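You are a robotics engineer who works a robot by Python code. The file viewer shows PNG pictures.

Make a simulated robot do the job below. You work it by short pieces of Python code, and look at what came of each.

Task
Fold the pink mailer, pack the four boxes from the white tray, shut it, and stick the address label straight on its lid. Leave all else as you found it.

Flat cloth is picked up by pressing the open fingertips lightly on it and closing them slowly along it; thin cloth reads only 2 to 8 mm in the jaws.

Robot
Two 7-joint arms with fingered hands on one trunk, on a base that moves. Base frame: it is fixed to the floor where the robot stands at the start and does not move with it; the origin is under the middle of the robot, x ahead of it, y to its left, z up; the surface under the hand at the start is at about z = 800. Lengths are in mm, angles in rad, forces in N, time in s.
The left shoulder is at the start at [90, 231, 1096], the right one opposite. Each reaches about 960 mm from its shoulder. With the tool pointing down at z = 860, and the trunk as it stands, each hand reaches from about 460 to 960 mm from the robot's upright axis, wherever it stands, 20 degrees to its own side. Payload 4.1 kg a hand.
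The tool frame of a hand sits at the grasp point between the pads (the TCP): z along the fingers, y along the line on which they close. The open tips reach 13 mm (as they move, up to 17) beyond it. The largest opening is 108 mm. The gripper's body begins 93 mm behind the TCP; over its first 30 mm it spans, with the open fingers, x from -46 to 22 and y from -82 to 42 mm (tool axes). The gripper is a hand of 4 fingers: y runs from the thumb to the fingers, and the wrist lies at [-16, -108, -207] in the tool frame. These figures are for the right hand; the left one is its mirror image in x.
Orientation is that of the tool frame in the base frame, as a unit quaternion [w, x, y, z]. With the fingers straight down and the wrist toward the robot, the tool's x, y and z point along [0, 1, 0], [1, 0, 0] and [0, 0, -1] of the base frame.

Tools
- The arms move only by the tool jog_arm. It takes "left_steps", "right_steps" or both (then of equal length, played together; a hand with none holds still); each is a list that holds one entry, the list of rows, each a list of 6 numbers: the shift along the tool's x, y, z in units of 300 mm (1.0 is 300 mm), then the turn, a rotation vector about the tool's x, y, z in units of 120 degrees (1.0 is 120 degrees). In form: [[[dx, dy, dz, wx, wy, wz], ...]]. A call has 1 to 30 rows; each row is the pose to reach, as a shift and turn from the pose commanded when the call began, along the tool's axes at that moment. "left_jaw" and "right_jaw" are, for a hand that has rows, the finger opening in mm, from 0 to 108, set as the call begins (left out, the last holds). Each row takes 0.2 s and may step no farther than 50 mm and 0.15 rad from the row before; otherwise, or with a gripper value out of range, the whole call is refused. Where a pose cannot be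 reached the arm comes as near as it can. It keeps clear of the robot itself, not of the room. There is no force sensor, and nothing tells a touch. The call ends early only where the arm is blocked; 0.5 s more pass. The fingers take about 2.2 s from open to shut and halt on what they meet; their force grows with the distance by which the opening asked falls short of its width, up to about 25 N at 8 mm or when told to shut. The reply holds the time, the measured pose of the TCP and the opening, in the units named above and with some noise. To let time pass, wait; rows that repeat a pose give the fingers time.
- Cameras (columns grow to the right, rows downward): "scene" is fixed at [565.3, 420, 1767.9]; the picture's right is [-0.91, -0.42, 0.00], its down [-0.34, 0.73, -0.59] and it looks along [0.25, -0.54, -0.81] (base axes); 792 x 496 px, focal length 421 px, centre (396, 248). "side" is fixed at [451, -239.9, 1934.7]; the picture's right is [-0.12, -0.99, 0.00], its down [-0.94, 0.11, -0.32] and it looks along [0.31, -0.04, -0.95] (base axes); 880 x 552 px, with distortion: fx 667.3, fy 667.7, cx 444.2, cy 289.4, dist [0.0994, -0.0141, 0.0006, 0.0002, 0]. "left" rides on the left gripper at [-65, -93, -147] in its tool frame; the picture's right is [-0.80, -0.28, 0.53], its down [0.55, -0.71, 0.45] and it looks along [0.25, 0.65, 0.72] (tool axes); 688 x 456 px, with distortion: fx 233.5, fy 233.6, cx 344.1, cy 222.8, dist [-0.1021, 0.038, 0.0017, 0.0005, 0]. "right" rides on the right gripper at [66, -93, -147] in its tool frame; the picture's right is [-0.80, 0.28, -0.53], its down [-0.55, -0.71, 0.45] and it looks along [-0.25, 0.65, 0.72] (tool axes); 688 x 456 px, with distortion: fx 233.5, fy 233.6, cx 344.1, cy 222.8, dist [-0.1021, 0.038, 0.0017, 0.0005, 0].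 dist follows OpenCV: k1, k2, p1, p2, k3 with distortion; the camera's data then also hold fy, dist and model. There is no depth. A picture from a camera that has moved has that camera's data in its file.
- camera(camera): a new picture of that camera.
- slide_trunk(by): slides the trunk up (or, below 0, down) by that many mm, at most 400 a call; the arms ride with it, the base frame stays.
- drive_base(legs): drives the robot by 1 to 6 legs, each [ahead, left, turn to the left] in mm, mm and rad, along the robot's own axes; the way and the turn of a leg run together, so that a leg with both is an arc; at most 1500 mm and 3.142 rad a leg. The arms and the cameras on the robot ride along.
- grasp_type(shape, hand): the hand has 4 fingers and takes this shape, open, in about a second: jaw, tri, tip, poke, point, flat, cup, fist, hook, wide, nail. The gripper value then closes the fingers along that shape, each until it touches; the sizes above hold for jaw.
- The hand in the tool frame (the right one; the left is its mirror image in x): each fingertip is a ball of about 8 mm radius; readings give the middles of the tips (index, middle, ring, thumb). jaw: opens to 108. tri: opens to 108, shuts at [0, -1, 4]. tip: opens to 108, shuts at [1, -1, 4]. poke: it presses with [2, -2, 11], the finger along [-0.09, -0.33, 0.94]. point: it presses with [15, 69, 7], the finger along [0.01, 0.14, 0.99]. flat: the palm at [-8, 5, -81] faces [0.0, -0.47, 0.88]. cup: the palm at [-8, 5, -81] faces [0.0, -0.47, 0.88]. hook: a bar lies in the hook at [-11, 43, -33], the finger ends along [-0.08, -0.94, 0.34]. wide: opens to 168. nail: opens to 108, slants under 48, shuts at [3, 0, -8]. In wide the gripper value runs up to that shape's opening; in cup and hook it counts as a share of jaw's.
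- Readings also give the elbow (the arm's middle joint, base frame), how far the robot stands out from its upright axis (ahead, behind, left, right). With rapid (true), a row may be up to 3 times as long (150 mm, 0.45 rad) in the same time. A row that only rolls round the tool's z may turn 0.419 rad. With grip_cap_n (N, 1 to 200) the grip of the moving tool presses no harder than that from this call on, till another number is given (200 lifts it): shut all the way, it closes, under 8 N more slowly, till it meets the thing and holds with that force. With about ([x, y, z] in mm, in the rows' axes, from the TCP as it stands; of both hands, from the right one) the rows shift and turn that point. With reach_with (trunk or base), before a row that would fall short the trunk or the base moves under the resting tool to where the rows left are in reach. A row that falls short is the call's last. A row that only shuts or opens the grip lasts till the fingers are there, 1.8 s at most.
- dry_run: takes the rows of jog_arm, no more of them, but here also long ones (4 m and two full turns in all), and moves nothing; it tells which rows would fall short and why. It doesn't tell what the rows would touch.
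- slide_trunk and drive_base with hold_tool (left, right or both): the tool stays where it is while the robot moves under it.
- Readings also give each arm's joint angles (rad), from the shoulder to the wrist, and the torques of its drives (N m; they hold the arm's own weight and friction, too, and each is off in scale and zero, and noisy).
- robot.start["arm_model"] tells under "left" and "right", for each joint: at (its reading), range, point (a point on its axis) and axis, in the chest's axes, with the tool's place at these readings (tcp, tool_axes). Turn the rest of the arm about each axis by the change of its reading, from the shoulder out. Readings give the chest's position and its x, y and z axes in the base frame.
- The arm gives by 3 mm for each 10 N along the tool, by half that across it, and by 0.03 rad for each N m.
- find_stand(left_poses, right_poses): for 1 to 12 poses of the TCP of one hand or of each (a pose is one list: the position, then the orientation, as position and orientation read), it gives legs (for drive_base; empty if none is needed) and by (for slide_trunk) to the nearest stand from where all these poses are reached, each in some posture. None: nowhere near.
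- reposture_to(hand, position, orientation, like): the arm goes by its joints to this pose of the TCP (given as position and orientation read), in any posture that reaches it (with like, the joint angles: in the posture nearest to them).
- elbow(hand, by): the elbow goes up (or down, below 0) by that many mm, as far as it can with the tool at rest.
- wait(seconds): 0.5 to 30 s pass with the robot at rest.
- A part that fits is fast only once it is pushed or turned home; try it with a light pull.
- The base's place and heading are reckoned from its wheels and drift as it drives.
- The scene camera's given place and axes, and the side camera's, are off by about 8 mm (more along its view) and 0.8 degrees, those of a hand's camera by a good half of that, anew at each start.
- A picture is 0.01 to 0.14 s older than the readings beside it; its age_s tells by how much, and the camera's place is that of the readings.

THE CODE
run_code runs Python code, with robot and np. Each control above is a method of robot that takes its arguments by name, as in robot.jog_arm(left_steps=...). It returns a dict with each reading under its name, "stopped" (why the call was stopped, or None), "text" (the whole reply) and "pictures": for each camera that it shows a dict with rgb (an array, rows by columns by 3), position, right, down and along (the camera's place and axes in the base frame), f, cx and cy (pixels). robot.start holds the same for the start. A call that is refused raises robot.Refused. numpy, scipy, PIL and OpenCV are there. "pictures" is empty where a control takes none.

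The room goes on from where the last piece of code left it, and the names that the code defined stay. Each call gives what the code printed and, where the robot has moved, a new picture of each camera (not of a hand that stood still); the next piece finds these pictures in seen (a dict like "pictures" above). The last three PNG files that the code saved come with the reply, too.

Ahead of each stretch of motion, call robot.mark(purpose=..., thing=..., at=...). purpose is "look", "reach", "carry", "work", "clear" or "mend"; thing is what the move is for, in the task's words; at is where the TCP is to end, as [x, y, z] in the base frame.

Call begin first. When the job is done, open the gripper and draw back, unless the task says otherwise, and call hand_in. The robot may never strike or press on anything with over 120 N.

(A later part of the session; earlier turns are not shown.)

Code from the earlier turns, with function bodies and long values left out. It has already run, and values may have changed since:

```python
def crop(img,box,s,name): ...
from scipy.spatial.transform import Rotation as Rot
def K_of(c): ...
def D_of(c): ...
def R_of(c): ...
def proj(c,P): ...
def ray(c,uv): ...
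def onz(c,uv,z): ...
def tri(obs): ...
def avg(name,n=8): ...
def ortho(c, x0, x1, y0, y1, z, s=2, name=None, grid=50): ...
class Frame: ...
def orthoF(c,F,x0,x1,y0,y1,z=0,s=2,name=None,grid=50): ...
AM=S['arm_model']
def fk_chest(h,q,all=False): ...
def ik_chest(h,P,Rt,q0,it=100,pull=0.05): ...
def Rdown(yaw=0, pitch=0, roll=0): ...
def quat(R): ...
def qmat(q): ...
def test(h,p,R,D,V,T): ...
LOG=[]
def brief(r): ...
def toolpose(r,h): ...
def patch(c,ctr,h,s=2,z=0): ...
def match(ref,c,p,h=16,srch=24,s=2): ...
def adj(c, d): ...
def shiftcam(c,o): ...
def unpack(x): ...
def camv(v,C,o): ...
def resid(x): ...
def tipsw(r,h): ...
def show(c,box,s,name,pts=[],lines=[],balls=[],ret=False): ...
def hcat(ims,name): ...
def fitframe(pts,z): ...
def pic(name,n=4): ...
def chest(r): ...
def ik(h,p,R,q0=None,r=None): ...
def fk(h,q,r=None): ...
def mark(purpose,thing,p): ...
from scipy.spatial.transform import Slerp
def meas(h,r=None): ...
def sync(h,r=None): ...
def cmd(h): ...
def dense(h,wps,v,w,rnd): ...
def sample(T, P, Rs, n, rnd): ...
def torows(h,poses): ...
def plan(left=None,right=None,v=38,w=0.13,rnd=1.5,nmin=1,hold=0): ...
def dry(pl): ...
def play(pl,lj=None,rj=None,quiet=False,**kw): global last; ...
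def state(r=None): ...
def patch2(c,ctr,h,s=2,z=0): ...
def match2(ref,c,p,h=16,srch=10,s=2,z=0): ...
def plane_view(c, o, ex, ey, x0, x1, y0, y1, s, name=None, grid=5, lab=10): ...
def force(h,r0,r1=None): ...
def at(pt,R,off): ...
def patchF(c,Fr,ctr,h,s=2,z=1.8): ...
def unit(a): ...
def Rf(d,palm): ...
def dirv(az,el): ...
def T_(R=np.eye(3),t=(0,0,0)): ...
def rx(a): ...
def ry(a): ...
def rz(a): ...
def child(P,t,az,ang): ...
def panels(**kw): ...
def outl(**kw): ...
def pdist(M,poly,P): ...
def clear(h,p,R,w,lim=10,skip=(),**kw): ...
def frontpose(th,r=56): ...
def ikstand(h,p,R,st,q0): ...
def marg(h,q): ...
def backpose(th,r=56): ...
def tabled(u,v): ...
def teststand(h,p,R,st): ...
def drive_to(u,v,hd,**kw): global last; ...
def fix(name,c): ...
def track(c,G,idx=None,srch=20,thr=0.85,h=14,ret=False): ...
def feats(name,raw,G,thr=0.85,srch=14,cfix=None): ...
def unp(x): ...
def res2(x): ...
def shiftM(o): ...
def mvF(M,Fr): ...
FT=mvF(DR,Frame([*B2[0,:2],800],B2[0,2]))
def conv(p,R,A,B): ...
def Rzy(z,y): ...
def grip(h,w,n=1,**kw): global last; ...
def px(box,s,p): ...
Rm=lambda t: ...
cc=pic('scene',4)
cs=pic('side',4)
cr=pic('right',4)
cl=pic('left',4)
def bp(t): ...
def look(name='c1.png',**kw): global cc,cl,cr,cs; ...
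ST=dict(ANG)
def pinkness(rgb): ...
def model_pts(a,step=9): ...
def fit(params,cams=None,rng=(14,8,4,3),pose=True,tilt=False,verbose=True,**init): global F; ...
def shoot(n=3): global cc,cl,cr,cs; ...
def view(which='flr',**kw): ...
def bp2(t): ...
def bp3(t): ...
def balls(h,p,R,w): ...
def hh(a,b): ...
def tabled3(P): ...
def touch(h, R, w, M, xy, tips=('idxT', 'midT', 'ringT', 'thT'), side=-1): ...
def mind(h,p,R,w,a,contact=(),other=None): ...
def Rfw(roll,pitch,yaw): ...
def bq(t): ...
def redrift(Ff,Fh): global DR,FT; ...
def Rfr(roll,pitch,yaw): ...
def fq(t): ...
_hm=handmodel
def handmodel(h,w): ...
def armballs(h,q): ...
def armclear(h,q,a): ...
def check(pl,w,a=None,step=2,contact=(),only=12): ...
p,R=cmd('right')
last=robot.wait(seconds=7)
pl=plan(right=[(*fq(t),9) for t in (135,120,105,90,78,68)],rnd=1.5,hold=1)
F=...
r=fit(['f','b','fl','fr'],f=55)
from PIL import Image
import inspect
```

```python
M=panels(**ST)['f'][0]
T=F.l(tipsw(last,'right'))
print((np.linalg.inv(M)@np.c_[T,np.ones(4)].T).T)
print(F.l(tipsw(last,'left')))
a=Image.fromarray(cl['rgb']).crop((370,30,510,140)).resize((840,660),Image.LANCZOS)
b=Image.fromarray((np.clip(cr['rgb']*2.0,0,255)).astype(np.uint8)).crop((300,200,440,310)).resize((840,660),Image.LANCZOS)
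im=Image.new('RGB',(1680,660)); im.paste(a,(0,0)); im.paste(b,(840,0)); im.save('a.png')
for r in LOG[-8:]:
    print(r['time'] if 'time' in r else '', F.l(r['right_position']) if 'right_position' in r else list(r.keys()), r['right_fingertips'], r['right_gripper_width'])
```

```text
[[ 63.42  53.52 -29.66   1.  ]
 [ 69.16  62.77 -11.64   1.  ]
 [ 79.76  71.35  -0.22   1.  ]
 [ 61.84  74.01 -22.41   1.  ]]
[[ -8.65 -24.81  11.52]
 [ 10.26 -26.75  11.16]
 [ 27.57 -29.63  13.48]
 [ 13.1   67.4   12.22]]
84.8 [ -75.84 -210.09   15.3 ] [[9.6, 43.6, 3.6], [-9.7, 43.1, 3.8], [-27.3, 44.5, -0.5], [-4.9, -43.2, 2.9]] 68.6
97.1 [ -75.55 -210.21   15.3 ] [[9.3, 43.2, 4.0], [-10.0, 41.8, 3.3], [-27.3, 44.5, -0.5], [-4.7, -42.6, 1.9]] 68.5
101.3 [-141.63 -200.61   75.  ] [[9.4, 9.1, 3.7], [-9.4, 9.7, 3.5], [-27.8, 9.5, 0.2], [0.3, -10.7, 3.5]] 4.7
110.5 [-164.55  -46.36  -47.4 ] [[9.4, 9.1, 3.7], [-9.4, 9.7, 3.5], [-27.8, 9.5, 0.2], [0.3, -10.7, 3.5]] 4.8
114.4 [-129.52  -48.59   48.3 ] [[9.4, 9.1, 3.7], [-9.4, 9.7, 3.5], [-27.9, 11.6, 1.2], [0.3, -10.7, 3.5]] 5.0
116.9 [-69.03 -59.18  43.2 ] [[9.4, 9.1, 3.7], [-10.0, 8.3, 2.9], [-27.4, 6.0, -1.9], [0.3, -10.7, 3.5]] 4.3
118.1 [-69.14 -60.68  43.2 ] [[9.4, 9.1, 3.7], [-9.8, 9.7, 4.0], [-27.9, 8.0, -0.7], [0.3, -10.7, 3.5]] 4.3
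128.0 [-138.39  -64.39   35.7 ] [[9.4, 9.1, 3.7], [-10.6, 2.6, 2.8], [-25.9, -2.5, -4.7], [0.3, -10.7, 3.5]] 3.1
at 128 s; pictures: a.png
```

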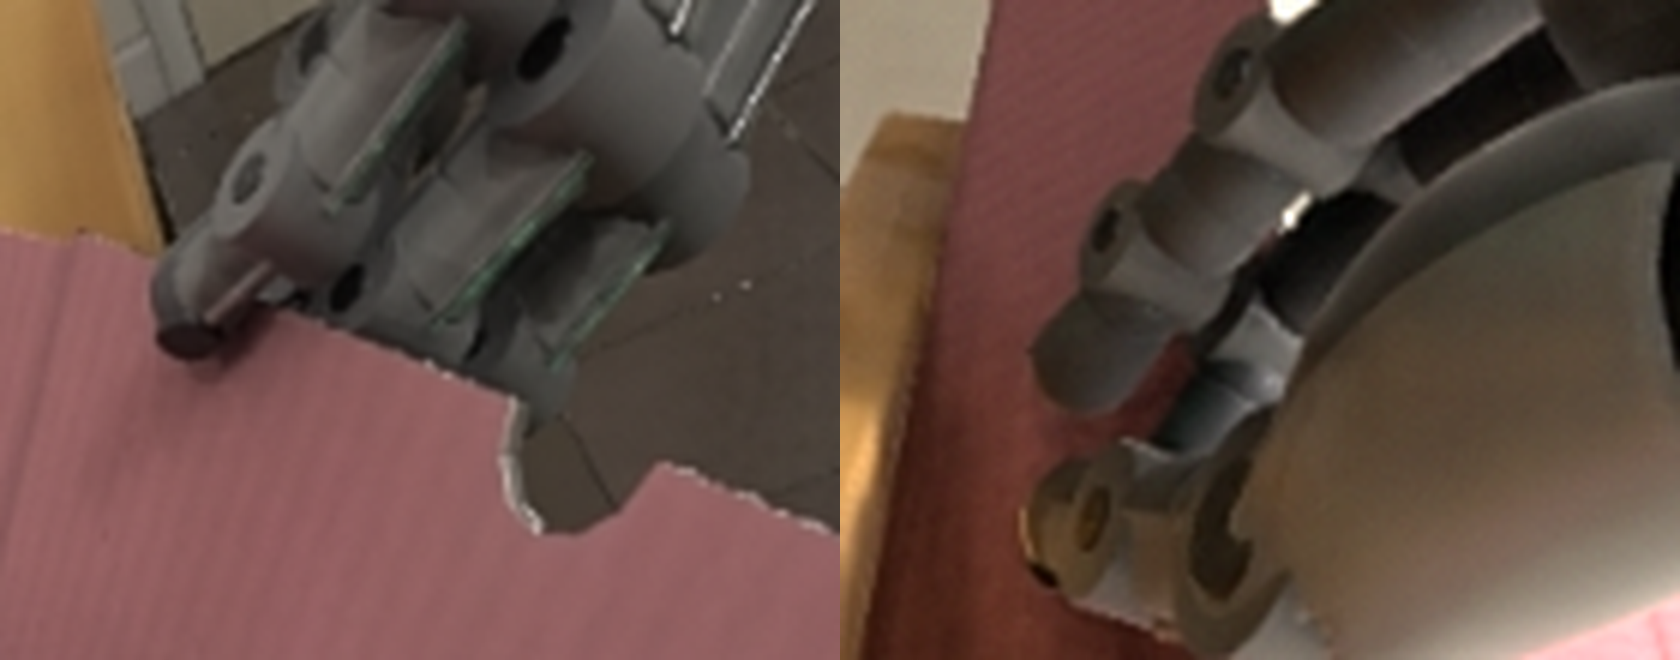

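```python
p,R=cmd('right')
tg=p+[-14,0,24]
mark('mend','pink mailer front wall',tg)
pl=plan(right=[(tg,R,14)])
r=dry(pl)
play(pl)
shoot()
Fk=F
for f0_ in (70,80,88):
    F=Fk; fit(['f','b','fl','fr'],f=f0_)
view()
```

```text
rows 4 every row is in reach
right fingertips at the last pose, as now bent (base frame): [[661.0, 298.0, 851.0], [671.0, 291.0, 868.0], [674.0, 283.0, 884.0], [668.0, 277.0, 854.0]]
left at [ 4.07 21.35 14.7 ] off [ 0.42 -2.37 10.2 ] rot [ 0.1  -0.73 -0.38] w 78.7 
   q [ 0.65  0.43 -0.64  1.98  1.02 -1.44 -0.16] tq [ 8.32  3.84  0.02  1.61  0.2  -1.34  0.35] 
   tips [[-8.4, 46.2, 3.7], [9.1, 45.9, 2.9], [28.0, 47.7, 0.3], [5.7, -50.0, 2.0]]
right at [-148.65  -64.95   60.  ] off [ 2.69 -0.2   1.59] rot [ 0.11  0.15 -0.05] w 5.1 
   q [ 0.21  1.21 -0.96  2.24 -0.38  0.18  0.04] tq [ 7.91 11.46  7.59  7.65 -0.19  0.69  0.01] 
   tips [[9.4, 9.1, 3.7], [-10.1, 10.4, 5.1], [-27.0, 9.6, 0.3], [0.3, -10.7, 3.5]]
{'f': '69.1(0.2)', 'b': '84.0(0.0)', 'fl': '-13.2(0.6)', 'fr': '-7.9(0.2)'} shift [-3.01  3.11 -2.41 -0.    0.   -0.  ] in table [-122.39  233.36] 22.73 n [('side', 134), ('scene', 151), ('left', 99), ('right', 94)] med 0.7
{'f': '79.7(0.2)', 'b': '84.1(0.1)', 'fl': '-17.0(0.9)', 'fr': '-7.8(0.3)'} shift [-3.13  2.92 -2.34 -0.    0.   -0.  ] in table [-122.42  233.15] 22.8 n [('side', 130), ('scene', 144), ('left', 66), ('right', 94)] med 0.66
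{'f': '83.4(0.2)', 'b': '84.0(0.1)', 'fl': '-17.9(0.9)', 'fr': '-1.4(0.3)'} shift [-3.56  2.86 -2.28 -0.    0.    0.  ] in table [-122.79  232.91] 22.86 n [('side', 121), ('scene', 148), ('left', 60), ('right', 92)] med 0.7
at 130 s; pictures: scene, right, side, c1.png, c2.png, c3.png
```

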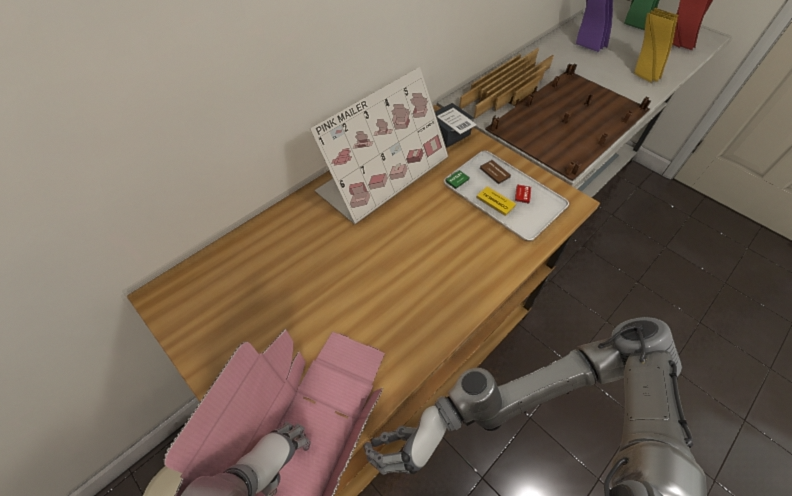

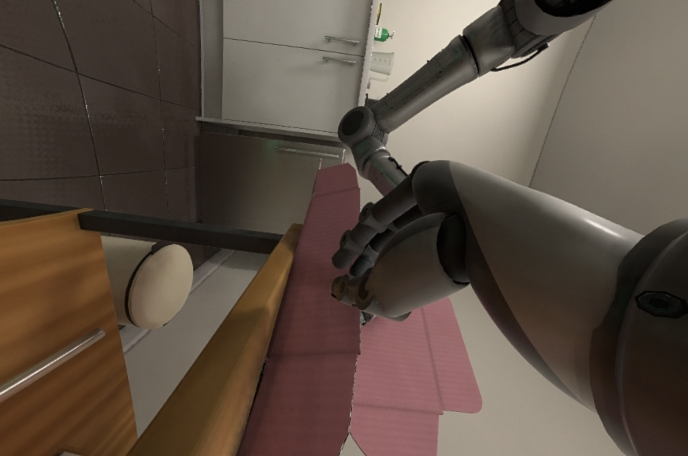

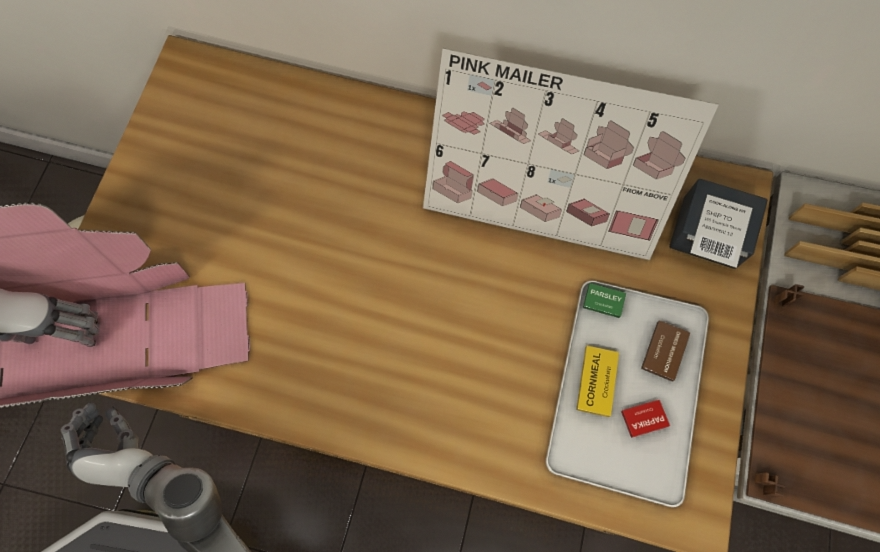

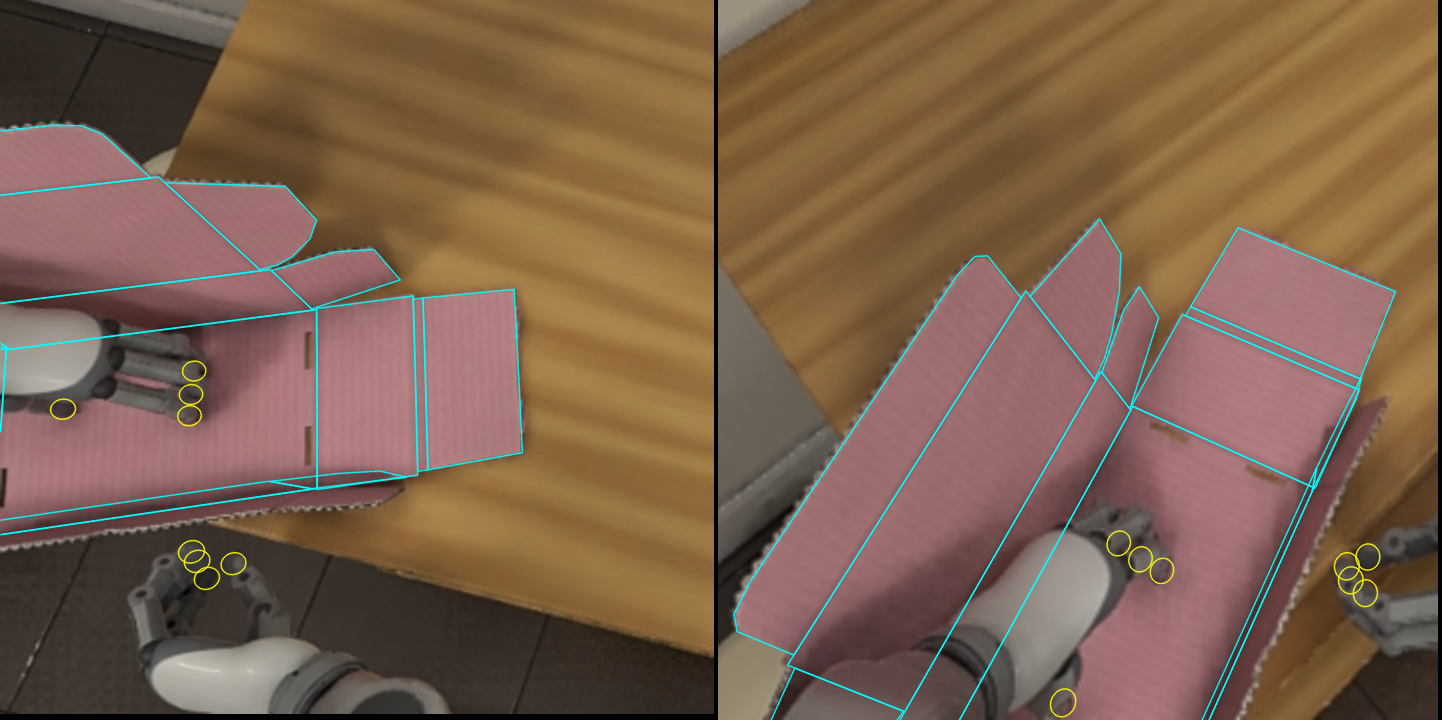

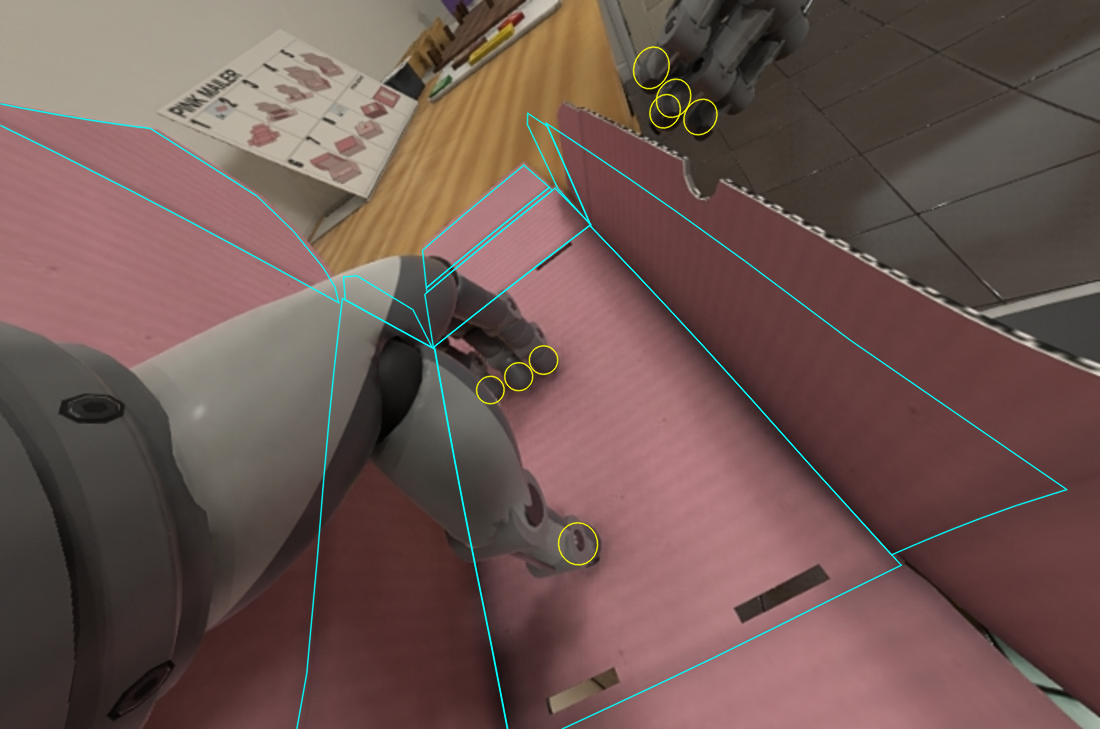

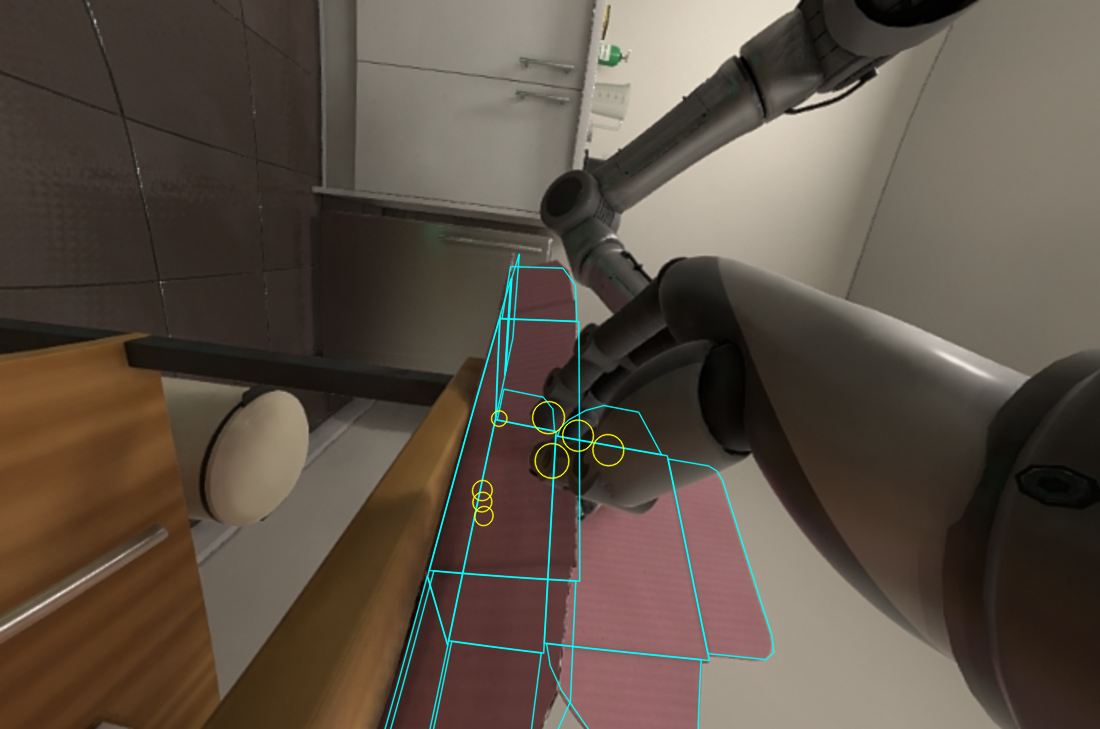

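```python
F=Fk; fit(['f','b','fl','fr'],f=69,fl=-12,fr=-8)
ST['fl']=-12; ST['fr']=-10
def wallgrip(f,r=52,v=-30,dp=0):
    M=panels(**dict(ST,f=f))['f'][0]; return (M@[r,-v,0,1])[:3], Rdown(0,90-f+dp)
pg,Rg=wallgrip(ST['f'])
p,R=cmd('right')
up=-Rg[:,2]
mid=Slerp([0,1],Rot.from_matrix([R,Rg]))(0.6).as_matrix()
pl=plan(right=[([-150,-52,112],mid),(pg+up*58,Rg),(pg,Rg,22)])
check(pl,{'left':80,'right':34},step=1,only=14)
dry(pl)
G=Frame(FT.w([-95,200,0]),FT.th+np.radians(3.5))
for f_ in (69,90):
    a=wallgrip(f_); a=conv(*a,G,F); print(ik('right',*a))
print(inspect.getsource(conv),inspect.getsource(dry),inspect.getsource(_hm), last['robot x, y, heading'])
```

```text
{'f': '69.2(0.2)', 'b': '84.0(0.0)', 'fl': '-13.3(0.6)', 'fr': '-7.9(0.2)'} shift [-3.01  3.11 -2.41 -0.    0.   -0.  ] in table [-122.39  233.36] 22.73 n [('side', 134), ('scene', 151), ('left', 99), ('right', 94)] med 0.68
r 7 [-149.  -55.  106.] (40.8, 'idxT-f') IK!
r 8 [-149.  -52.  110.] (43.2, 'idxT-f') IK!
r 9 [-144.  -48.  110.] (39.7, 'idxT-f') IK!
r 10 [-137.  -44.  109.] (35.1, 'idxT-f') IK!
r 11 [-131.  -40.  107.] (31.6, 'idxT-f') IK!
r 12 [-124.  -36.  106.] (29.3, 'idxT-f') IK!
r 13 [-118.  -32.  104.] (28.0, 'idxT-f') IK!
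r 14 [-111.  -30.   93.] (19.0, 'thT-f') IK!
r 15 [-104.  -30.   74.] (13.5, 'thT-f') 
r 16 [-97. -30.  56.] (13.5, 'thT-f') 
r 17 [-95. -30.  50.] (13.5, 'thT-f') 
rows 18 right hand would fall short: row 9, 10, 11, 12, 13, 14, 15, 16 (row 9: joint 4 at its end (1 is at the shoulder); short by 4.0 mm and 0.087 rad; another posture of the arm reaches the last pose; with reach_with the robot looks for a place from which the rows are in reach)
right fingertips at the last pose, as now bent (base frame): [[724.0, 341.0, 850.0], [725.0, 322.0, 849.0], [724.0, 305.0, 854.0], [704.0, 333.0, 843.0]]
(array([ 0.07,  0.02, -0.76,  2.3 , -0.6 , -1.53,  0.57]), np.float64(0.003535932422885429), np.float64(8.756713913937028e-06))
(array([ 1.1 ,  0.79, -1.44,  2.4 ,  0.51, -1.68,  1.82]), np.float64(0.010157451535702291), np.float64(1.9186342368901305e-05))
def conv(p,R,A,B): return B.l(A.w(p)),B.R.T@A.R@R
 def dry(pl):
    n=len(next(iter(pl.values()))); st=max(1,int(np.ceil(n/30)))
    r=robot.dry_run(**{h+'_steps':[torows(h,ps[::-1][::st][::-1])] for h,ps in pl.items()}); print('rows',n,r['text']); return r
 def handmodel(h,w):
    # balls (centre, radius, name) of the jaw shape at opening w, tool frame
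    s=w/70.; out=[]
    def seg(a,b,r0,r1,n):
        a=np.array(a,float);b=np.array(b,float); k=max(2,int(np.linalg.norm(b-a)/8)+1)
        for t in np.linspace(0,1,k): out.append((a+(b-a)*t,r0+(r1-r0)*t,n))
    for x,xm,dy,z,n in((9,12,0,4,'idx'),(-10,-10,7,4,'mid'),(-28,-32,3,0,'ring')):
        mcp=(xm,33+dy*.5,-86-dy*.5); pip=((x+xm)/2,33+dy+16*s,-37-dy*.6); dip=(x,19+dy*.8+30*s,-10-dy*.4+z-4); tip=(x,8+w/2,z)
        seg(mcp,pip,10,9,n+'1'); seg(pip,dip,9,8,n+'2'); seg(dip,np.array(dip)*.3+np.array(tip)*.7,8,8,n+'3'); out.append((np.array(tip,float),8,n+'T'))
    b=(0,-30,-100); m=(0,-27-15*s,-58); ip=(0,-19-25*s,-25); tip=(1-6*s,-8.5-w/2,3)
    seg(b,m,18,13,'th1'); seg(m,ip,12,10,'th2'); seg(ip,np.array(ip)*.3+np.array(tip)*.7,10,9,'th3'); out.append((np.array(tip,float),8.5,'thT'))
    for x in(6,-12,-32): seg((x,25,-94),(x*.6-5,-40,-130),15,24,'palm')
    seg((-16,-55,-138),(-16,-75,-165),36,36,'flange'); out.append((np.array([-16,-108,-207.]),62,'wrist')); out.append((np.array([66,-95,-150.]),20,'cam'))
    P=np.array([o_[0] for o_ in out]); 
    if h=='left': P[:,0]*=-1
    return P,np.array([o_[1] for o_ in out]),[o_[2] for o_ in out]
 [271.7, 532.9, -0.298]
at 130 s; pictures: scene, side
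```

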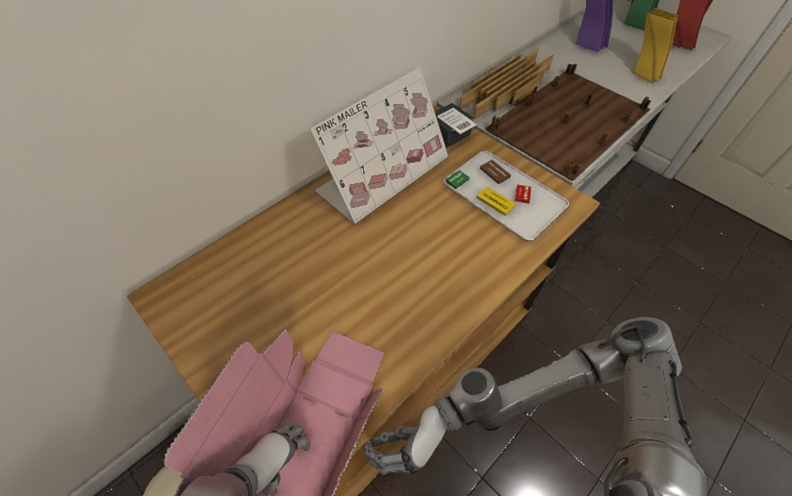

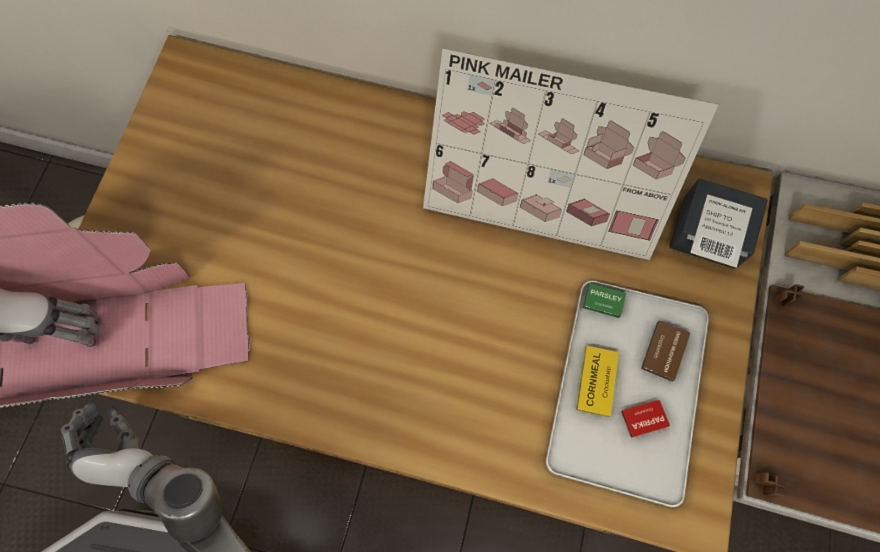

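```python
print({h:[j['range'] for j in AM[h]['joints']] if 'joints' in AM[h] else AM[h].keys() for h in AM})
print(chest(last))
def RS(h,pitch,dyaw=0):  # hand from its own side, fingers toward the box's middle; dyaw>0 swings the wrist toward the robot
    return Rdown(-90+dyaw,pitch) if h=='left' else Rdown(90-dyaw,pitch)
KL=[((110,185,30),RS('left',45)),((20,72,25),RS('left',45)),((-123,185,30),RS('left',45)),((-40,75,25),RS('left',45)),
    ((-10,300,-75),RS('left',65)),((-10,200,40),RS('left',60)),((-10,114,90),RS('left',60)),((-10,104,77),RS('left',34)),((-10,116,35),RS('left',0))]
KR=[wallgrip(69),wallgrip(90)]
pg,Rg=wallgrip(69)
G=Frame(FT.w([-95,200,0]),FT.th+np.radians(3.5))
K0=[conv(pg-Rg[:,2]*58,Rg,F,G),conv(pg,Rg,F,G)]
H0=conv(*cmd('left'),F,G)
x,y,a=last['robot x, y, heading']; print(G.l([x,y,0]),np.degrees(a-G.th))
def chain(h,K,st,q0):
    q=np.array(q0); out=[]
    for p,R in K:
        q,e,er=ikstand(h,np.array(p,float),R,st,q)
        if e>1 or er>0.01: q,e,er=ikstand(h,np.array(p,float),R,st,q)
        out.append((q.copy(),e,er))
    return out
```

```text
{'left': dict_keys(['at', 'range', 'point', 'axis', 'slides', 'tcp', 'tool_axes']), 'right': dict_keys(['at', 'range', 'point', 'axis', 'slides', 'tcp', 'tool_axes'])}
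(array([ 276.5,  533.9, 1147.5]), array([[ 0.96,  0.29,  0.  ],
       [-0.29,  0.96, -0.  ],
       [-0.  ,  0.  ,  1.  ]]))
[-585.73   34.41 -800.  ] 0.42777808127636585
at 130 s; pictures: none, as the robot has not moved
```

```python
print(np.array(AM['left']['range']).T, np.array(AM['right']['range']).T)
import itertools,time
res=[]; t0=time.time()
qL=np.array(last['left_joint angles']); qR=np.array([0.1,0.3,-0.6,2.0,-0.5,-1.0,0.5])
for u,v,T in itertools.product((-586,-640,-700),(-40,34,110),(80,180,260)):
    st=(u,v,0.4,T)
    a=chain('right',K0+KR,st,qR); b=chain('left',[H0]+KL,st,qL)
    ma=[marg('right',q) if e<2 and er<0.02 else -1 for q,e,er in a]; mb=[marg('left',q) if e<2 and er<0.02 else -1 for q,e,er in b]
    res.append((min(ma+mb),st,np.round(ma,2),np.round(mb,2)))
    if time.time()-t0>100: break
for r_ in sorted(res,key=lambda x:-x[0])[:14]: print(round(r_[0],2),*r_[1:])
print(time.time()-t0)
```

```text
[[-1.15 -0.4  -2.57  0.03 -2.86 -2.01 -3.  ]
 [ 2.97  2.57  2.57  2.51  2.86  2.01  3.  ]] [[-1.15 -0.4  -2.57  0.03 -2.86 -2.01 -3.  ]
 [ 2.97  2.57  2.57  2.51  2.86  2.01  3.  ]]
-1 (-586, -40, 0.4, 80) [0.2  0.32 0.33 0.06] [ 0.6   0.29  0.65  0.59  0.71 -1.    0.35  0.53  0.7   0.7 ]
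-1 (-586, -40, 0.4, 180) [0.36 0.52 0.47 0.3 ] [ 0.77 -1.    0.57  0.55  0.66 -1.   -1.   -1.   -1.   -1.  ]
-1 (-586, -40, 0.4, 260) [0.54 0.67 0.53 0.5 ] [ 0.95 -1.   -1.   -1.   -1.   -1.   -1.   -1.   -1.   -1.  ]
-1 (-586, 34, 0.4, 80) [-1.    0.19  0.32  0.06] [0.65 0.48 0.76 0.62 0.82 0.05 0.48 0.65 0.77 0.7 ]
-1 (-586, 34, 0.4, 180) [0.23 0.41 0.51 0.32] [ 0.81 -1.    0.67  0.67  0.77 -1.    0.37  0.57  0.8   0.84]
-1 (-586, 34, 0.4, 260) [0.43 0.63 0.63 0.54] [ 0.83 -1.    0.44  0.62  0.7  -1.   -0.4  -1.    0.35  0.11]
-1 (-586, 110, 0.4, 80) [-1.   -1.    0.2   0.03] [0.73 0.57 0.71 0.55 0.78 0.25 0.6  0.68 0.77 0.75]
-1 (-586, 110, 0.4, 180) [0.16 0.34 0.41 0.36] [ 0.78  0.05  0.62  0.78  0.69 -1.    0.49  0.63  0.82  0.89]
-1 (-586, 110, 0.4, 260) [0.37 0.56 0.64 0.59] [ 0.7  -1.    0.43  0.74  0.6  -1.   -1.   -1.   -1.   -1.  ]
-1 (-640, -40, 0.4, 80) [0.29 0.42 0.4  0.09] [ 0.8  -1.    0.55  0.55  0.65 -1.    0.28  0.48  0.65  0.76]
-1 (-640, -40, 0.4, 180) [0.45 0.62 0.5  0.34] [ 0.9  -1.   -1.   -1.   -1.   -1.   -1.    0.37  0.64  0.8 ]
-1 (-640, -40, 0.4, 260) [0.63 0.66 0.54 0.55] [ 0.89 -1.   -1.    0.45  0.42 -1.   -1.   -0.23 -1.   -1.  ]
-1 (-640, 34, 0.4, 80) [0.17 0.3  0.43 0.09] [ 0.84 -1.    0.65  0.67  0.76 -1.    0.4   0.59  0.75  0.8 ]
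-1 (-640, 34, 0.4, 180) [0.34 0.51 0.6  0.36] [ 0.87 -1.   -1.   -1.   -1.   -1.   -1.   -1.   -1.   -1.  ]
21.499481439590454
at 130 s; pictures: none, as the robot has not moved
```

```python
KL=[((110,185,30),RS('left',42)),((20,72,25),RS('left',45)),((-123,185,30),RS('left',45)),((-40,75,25),RS('left',45)),
    ((-25,290,-70),RS('left',60,25)),((-10,200,40),RS('left',60,10)),((-10,114,90),RS('left',60)),((-10,104,77),RS('left',34)),((-10,116,35),RS('left',0))]
for T in (80,110,140):
    st=(-586,34,0.4,T)
    b=chain('left',[H0]+KL,st,qL); print(T,np.round([marg('left',q) if e<2 and er<0.02 else -1 for q,e,er in b],2))
    for dp,v in((0,-30),(12,-30),(0,-65),(12,-65)):
        pg,Rg=wallgrip(69,52,v,dp); K0=[conv(pg-wallgrip(69)[1][:,2]*48,Rg,F,G),conv(pg,Rg,F,G)]
        a=chain('right',K0+[wallgrip(69,52,v,dp),wallgrip(90,52,v,dp)],st,qR)
        print('   ',dp,v,np.round([marg('right',q) if e<2 and er<0.02 else -1 for q,e,er in a],2),a[-1][0].round(2))
```

```text
80 [0.65 0.52 0.76 0.62 0.82 0.61 0.62 0.64 0.77 0.7 ]
    0 -30 [-1.    0.19  0.32  0.06] [ 0.32 -0.12 -0.53  2.19 -0.33 -1.95  0.45]
    12 -30 [-1.    0.23  0.36  0.28] [ 0.21 -0.04 -0.66  2.25 -0.45 -1.73  0.52]
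    0 -65 [-1.    0.17  0.26  0.05] [ 0.3  -0.07 -0.47  2.24 -0.28 -1.96  0.41]
    12 -65 [-1.    0.22  0.3   0.28] [ 0.19  0.02 -0.59  2.31 -0.39 -1.73  0.48]
110 [0.69 0.42 0.75 0.68 0.81 0.58 0.6  0.62 0.8  0.73]
    0 -30 [0.12 0.25 0.37 0.13] [ 0.27 -0.04 -0.59  2.17 -0.29 -1.88  0.54]
    12 -30 [0.16 0.3  0.42 0.36] [ 0.17  0.02 -0.69  2.21 -0.44 -1.65  0.59]
    0 -65 [-1.    0.23  0.31  0.13] [ 0.26  0.03 -0.54  2.22 -0.22 -1.88  0.52]
    12 -65 [0.14 0.29 0.37 0.34] [ 0.14  0.08 -0.63  2.27 -0.37 -1.64  0.57]
140 [0.74 0.29 0.73 0.69 0.8  0.54 0.57 0.6  0.8  0.77]
    0 -30 [0.18 0.31 0.43 0.21] [ 0.24  0.03 -0.64  2.14 -0.25 -1.8   0.62]
    12 -30 [0.23 0.38 0.49 0.44] [ 0.13  0.08 -0.73  2.17 -0.43 -1.57  0.67]
    0 -65 [0.16 0.29 0.37 0.21] [ 0.22  0.11 -0.59  2.19 -0.19 -1.79  0.61]
    12 -65 [0.21 0.37 0.44 0.39] [ 0.11  0.14 -0.67  2.22 -0.37 -1.55  0.65]
at 130 s; pictures: none, as the robot has not moved
```

```python
pg,Rg=wallgrip(69,52,-30,8)
mark('reach','pink mailer front wall',pg)
last=robot.slide_trunk(by=50,hold_tool='left'); print(last['stopped'])
sync('left'); sync('right'); state()
p,R=cmd('right'); up=-wallgrip(69)[1][:,2]
mid=Slerp([0,1],Rot.from_matrix([R,Rg]))(0.55).as_matrix()
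pl=plan(right=[([-132,-48,112],mid),(pg+up*52,Rg),(pg,Rg,22)],w=0.14)
check(pl,{'left':80,'right':34},step=1,only=14)
r=dry(pl)
```

```text
None
left at [ 6.3  18.13 14.7 ] off [0. 0. 0.] rot [0. 0. 0.] w 78.8 
   q [ 0.58  0.41 -0.67  1.91  0.96 -1.36 -0.24] tq [ 8.01  4.47  0.45  1.67 -0.02 -1.21  0.28] 
   tips [[-8.4, 46.2, 3.7], [9.1, 45.9, 2.9], [28.0, 47.7, 0.3], [5.7, -50.0, 2.0]]
right at [-144.16  -74.49  108.  ] off [0. 0. 0.] rot [0. 0. 0.] w 4.5 
   q [ 0.21  1.2  -0.95  2.23 -0.41  0.19  0.06] tq [ 8.34 11.56  7.35  7.49 -0.04  0.46  0.14] 
   tips [[9.4, 9.1, 3.7], [-9.3, 8.9, 3.4], [-27.0, 9.6, 0.3], [0.3, -10.7, 3.5]]
r 13 [-104.  -30.   74.] (13.0, 'thT-f') 
r 14 [-97. -30.  56.] (13.0, 'thT-f') 
r 15 [-95. -30.  50.] (13.0, 'thT-f') 
rows 16 every row is in reach
right fingertips at the last pose, as now bent (base frame): [[724.0, 341.0, 851.0], [723.0, 322.0, 851.0], [723.0, 305.0, 855.0], [705.0, 333.0, 842.0]]
at 131 s; pictures: scene, right, side
```

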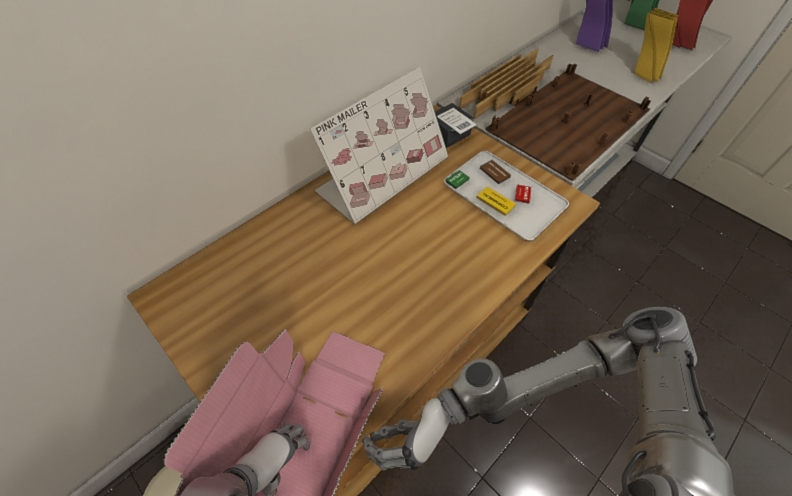

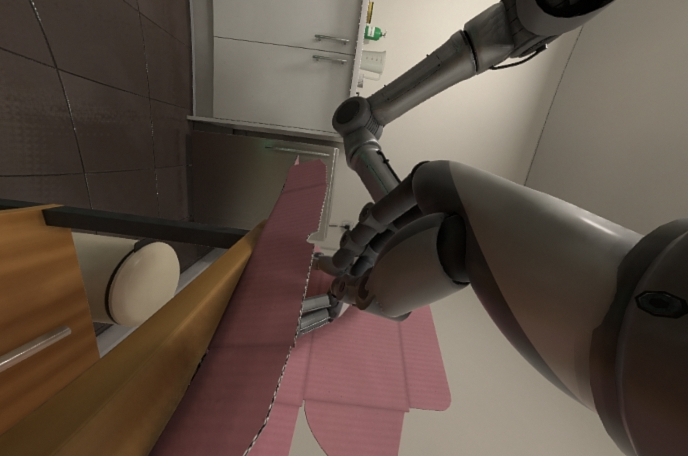

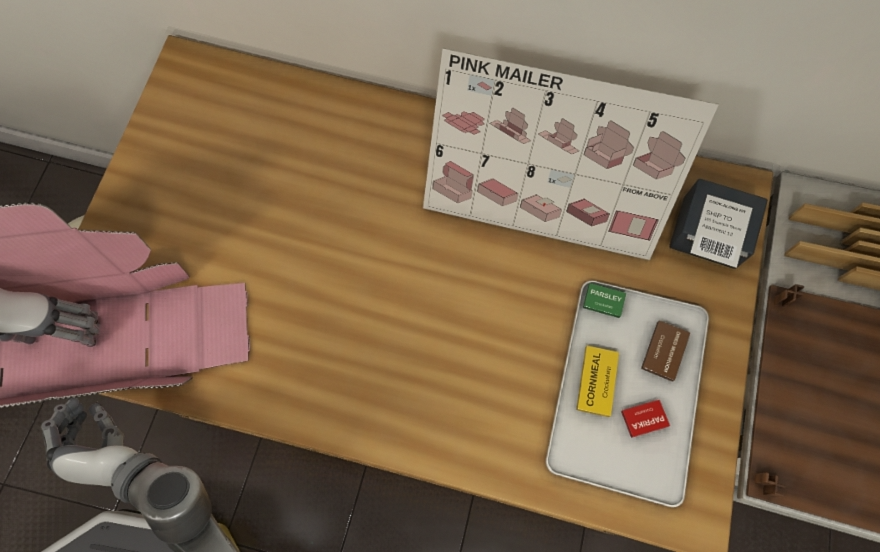

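```python
play(pl,rj=34,quiet=True)
mark('reach','pink mailer front wall',pg)
grip('right',0)
state()
shoot(); fit(['f','b','fl','fr']); view()
```

```text
left at [ 6.42 18.83 14.8 ] off [0.12 0.7  0.1 ] rot [0. 0. 0.] w 78.8 
   q [ 0.58  0.41 -0.67  1.91  0.97 -1.37 -0.24] tq [ 7.84  4.38  0.55  1.18 -0.28 -1.28  0.24] 
   tips [[-8.4, 46.2, 3.7], [8.9, 46.2, 3.4], [28.0, 47.7, 0.3], [5.7, -50.0, 2.0]]
right at [-94.89 -29.85  49.2 ] off [-0.26  0.15 -0.35] rot [-0.61 -0.09  0.3 ] w 1.0 
   q [-0.04  0.34 -0.81  2.31 -0.42 -1.04  0.62] tq [ 6.5  -0.42  3.19 10.38 -1.72  1.02  0.11] 
   tips [[1.7, 6.3, 3.2], [-9.6, 6.7, 3.0], [-27.8, 6.6, 0.3], [0.6, -6.6, 2.5]]
{'f': '71.5(0.2)', 'b': '84.0(0.0)', 'fl': '-12.1(0.3)', 'fr': '-8.0(0.2)'} shift [-0.06 -0.39  0.07 -0.    0.   -0.01] in table [-122.3   232.98] 22.79 n [('side', 126), ('scene', 146), ('left', 80), ('right', 148)] med 0.69
at 137 s; pictures: scene, right, side, c1.png, c2.png, c3.png
```

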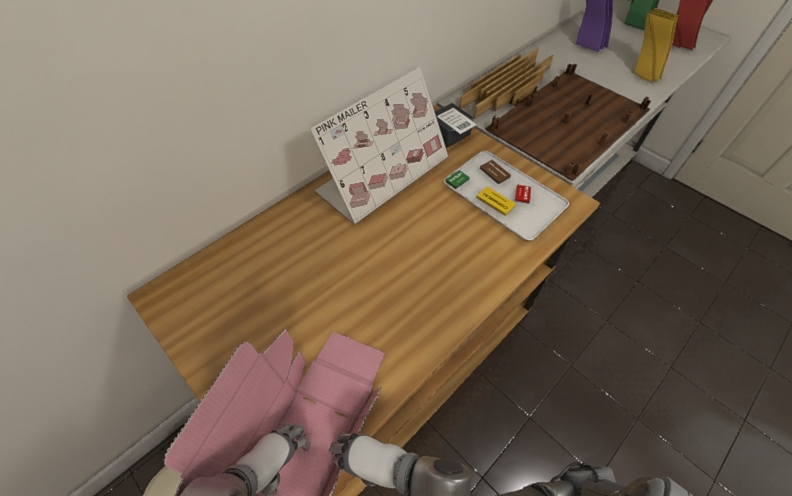

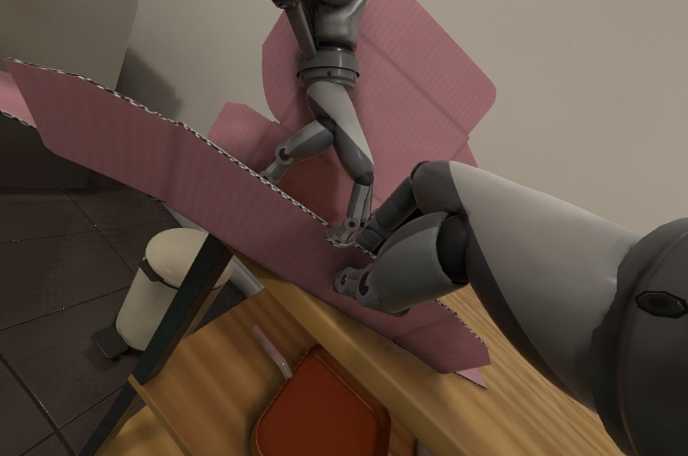

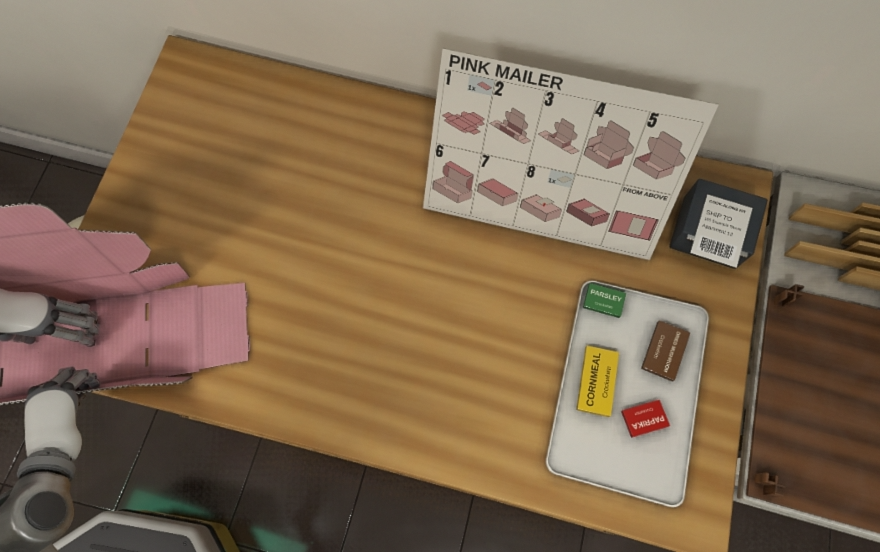

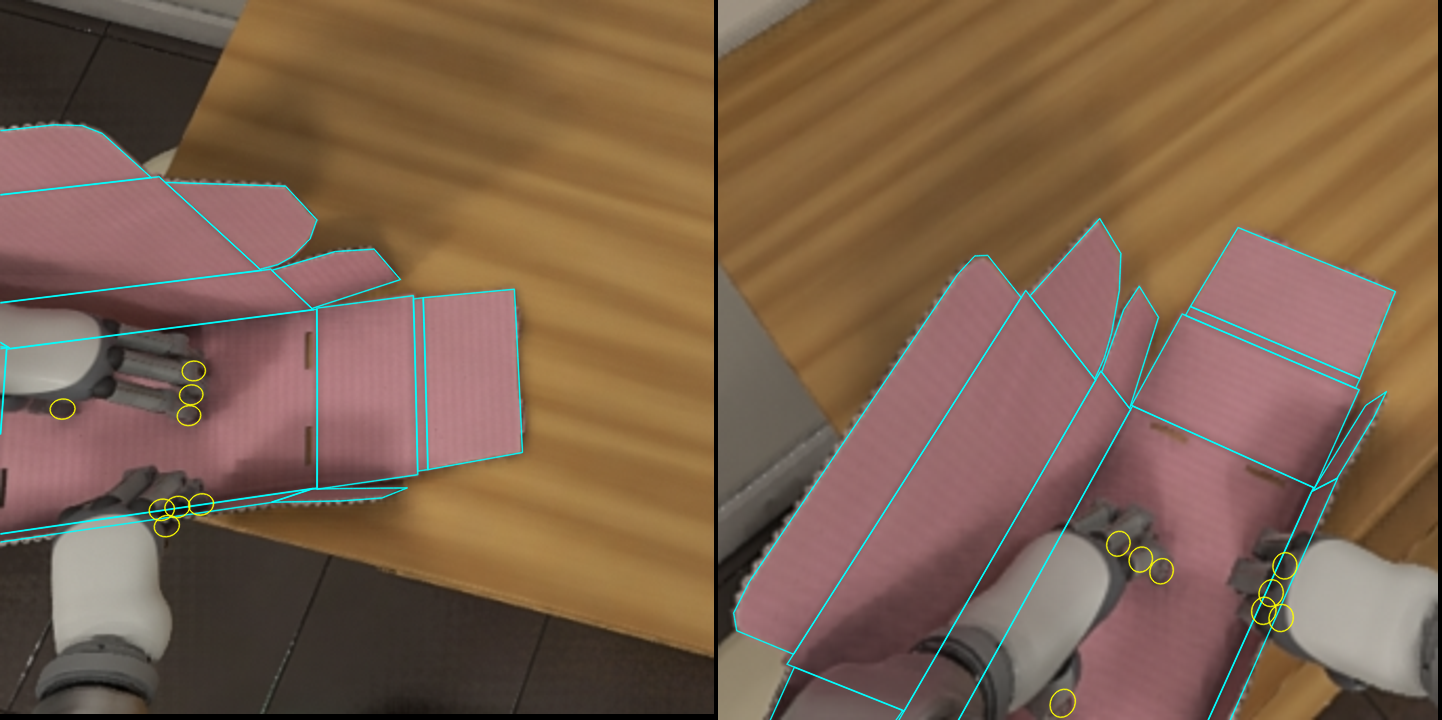

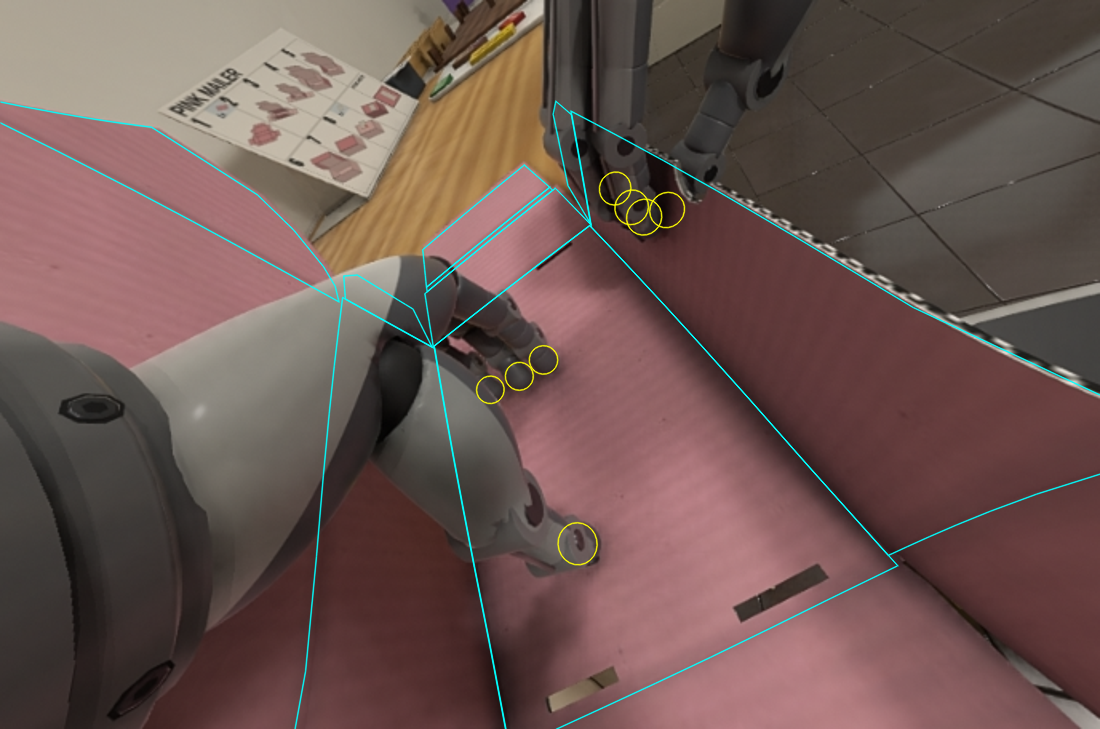

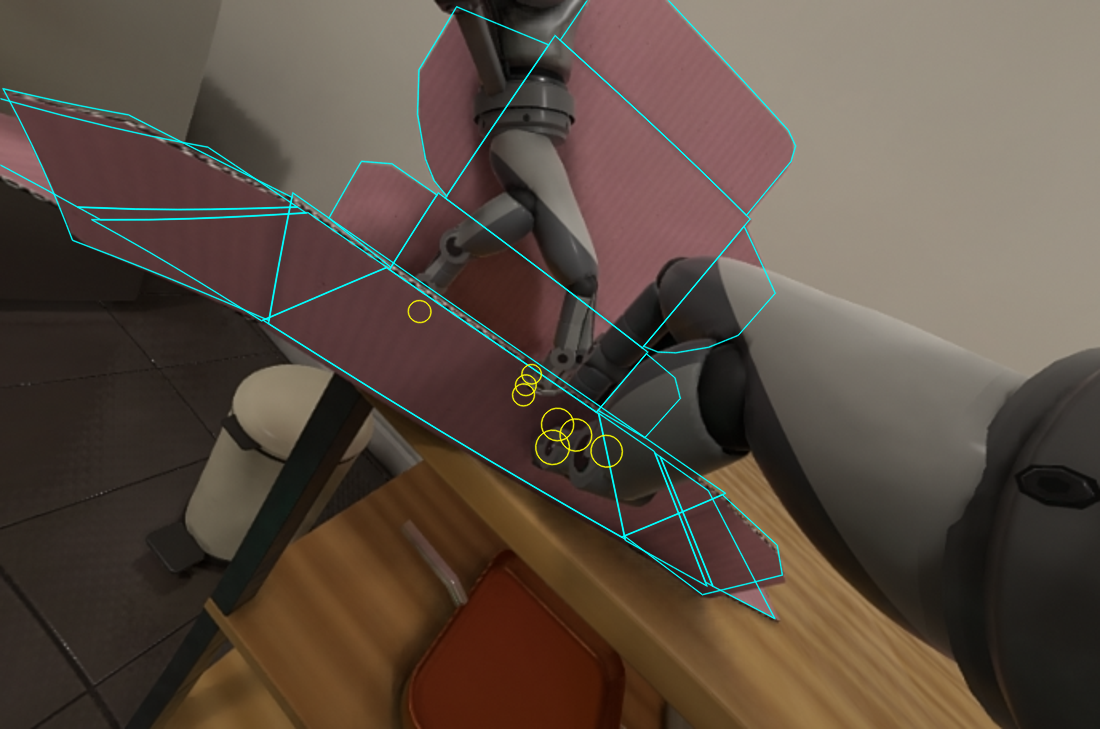

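```python
F1=F
pr,Rr=cmd('right'); pL,RL=cmd('left')
def Fi(s): return Frame(F1.o+(G.o-F1.o)*s,F1.th+(G.th-F1.th)*s)
tl=conv(np.array([50,200,100.]),RS('left',42),G,F)
Rm=Slerp([0,1],Rot.from_matrix([RL,tl[1]]))(0.2).as_matrix()
plL=plan(left=[(pL+[-3,4,45],RL,25),(pL+[-8,50,100],Rm),tl],v=34)['left']
n=len(plL)+2; plL+= [plL[-1]]*2
ss=np.clip((np.arange(1,n+1)-2)/(n-2),0,1); ss=ss*ss*(3-2*ss)
pl={'left':plL,'right':[conv(pr,Rr,Fi(s),F) for s in ss]}
for i in range(n):
    Fx=Fi(ss[i]); a=conv(*plL[i],F1,Fx); F=Fx
    w_=max(4,80-10*i); print(i,a[0].round(),mind('left',*a,w_,ST,(),balls('right',pr,Rr,0))); F=F1
r=dry(pl)
```

```text
0 [ 6. 19. 22.] (5.4, 'thT-base')
1 [ 4. 21. 43.] (23.0, 'wrist-lid')
2 [ 2. 30. 66.] (31.0, 'flange-lid')
3 [-2. 51. 89.] (36.2, 'flange-dl')
4 [ -4.  73. 109.] (41.9, 'flange-dl')
5 [  8.  93. 112.] (31.8, 'flange-dl')
6 [ 24. 114. 109.] (16.7, 'palm-dl')
7 [ 38. 137. 106.] (3.7, 'palm-dl')
8 [ 50. 161. 104.] (-0.9, 'ring1-dl')
9 [ 60. 184. 101.] (-8.2, 'ring1-dl')
10 [ 58. 195. 100.] (3.0, 'ring2-dl')
11 [ 52. 199. 100.] (9.0, 'ring2-dl')
12 [ 50. 200. 100.] (11.3, 'ring2-dl')
rows 13 every row is in reach
left fingertips at the last pose, as now bent (base frame): [[908.0, 471.0, 916.0], [926.0, 466.0, 917.0], [944.0, 461.0, 920.0], [943.0, 536.0, 853.0]]
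right fingertips at the last pose, as now bent (base frame): [[728.0, 324.0, 850.0], [725.0, 313.0, 850.0], [719.0, 296.0, 853.0], [717.0, 327.0, 844.0]]
at 137 s; pictures: scene, side
```

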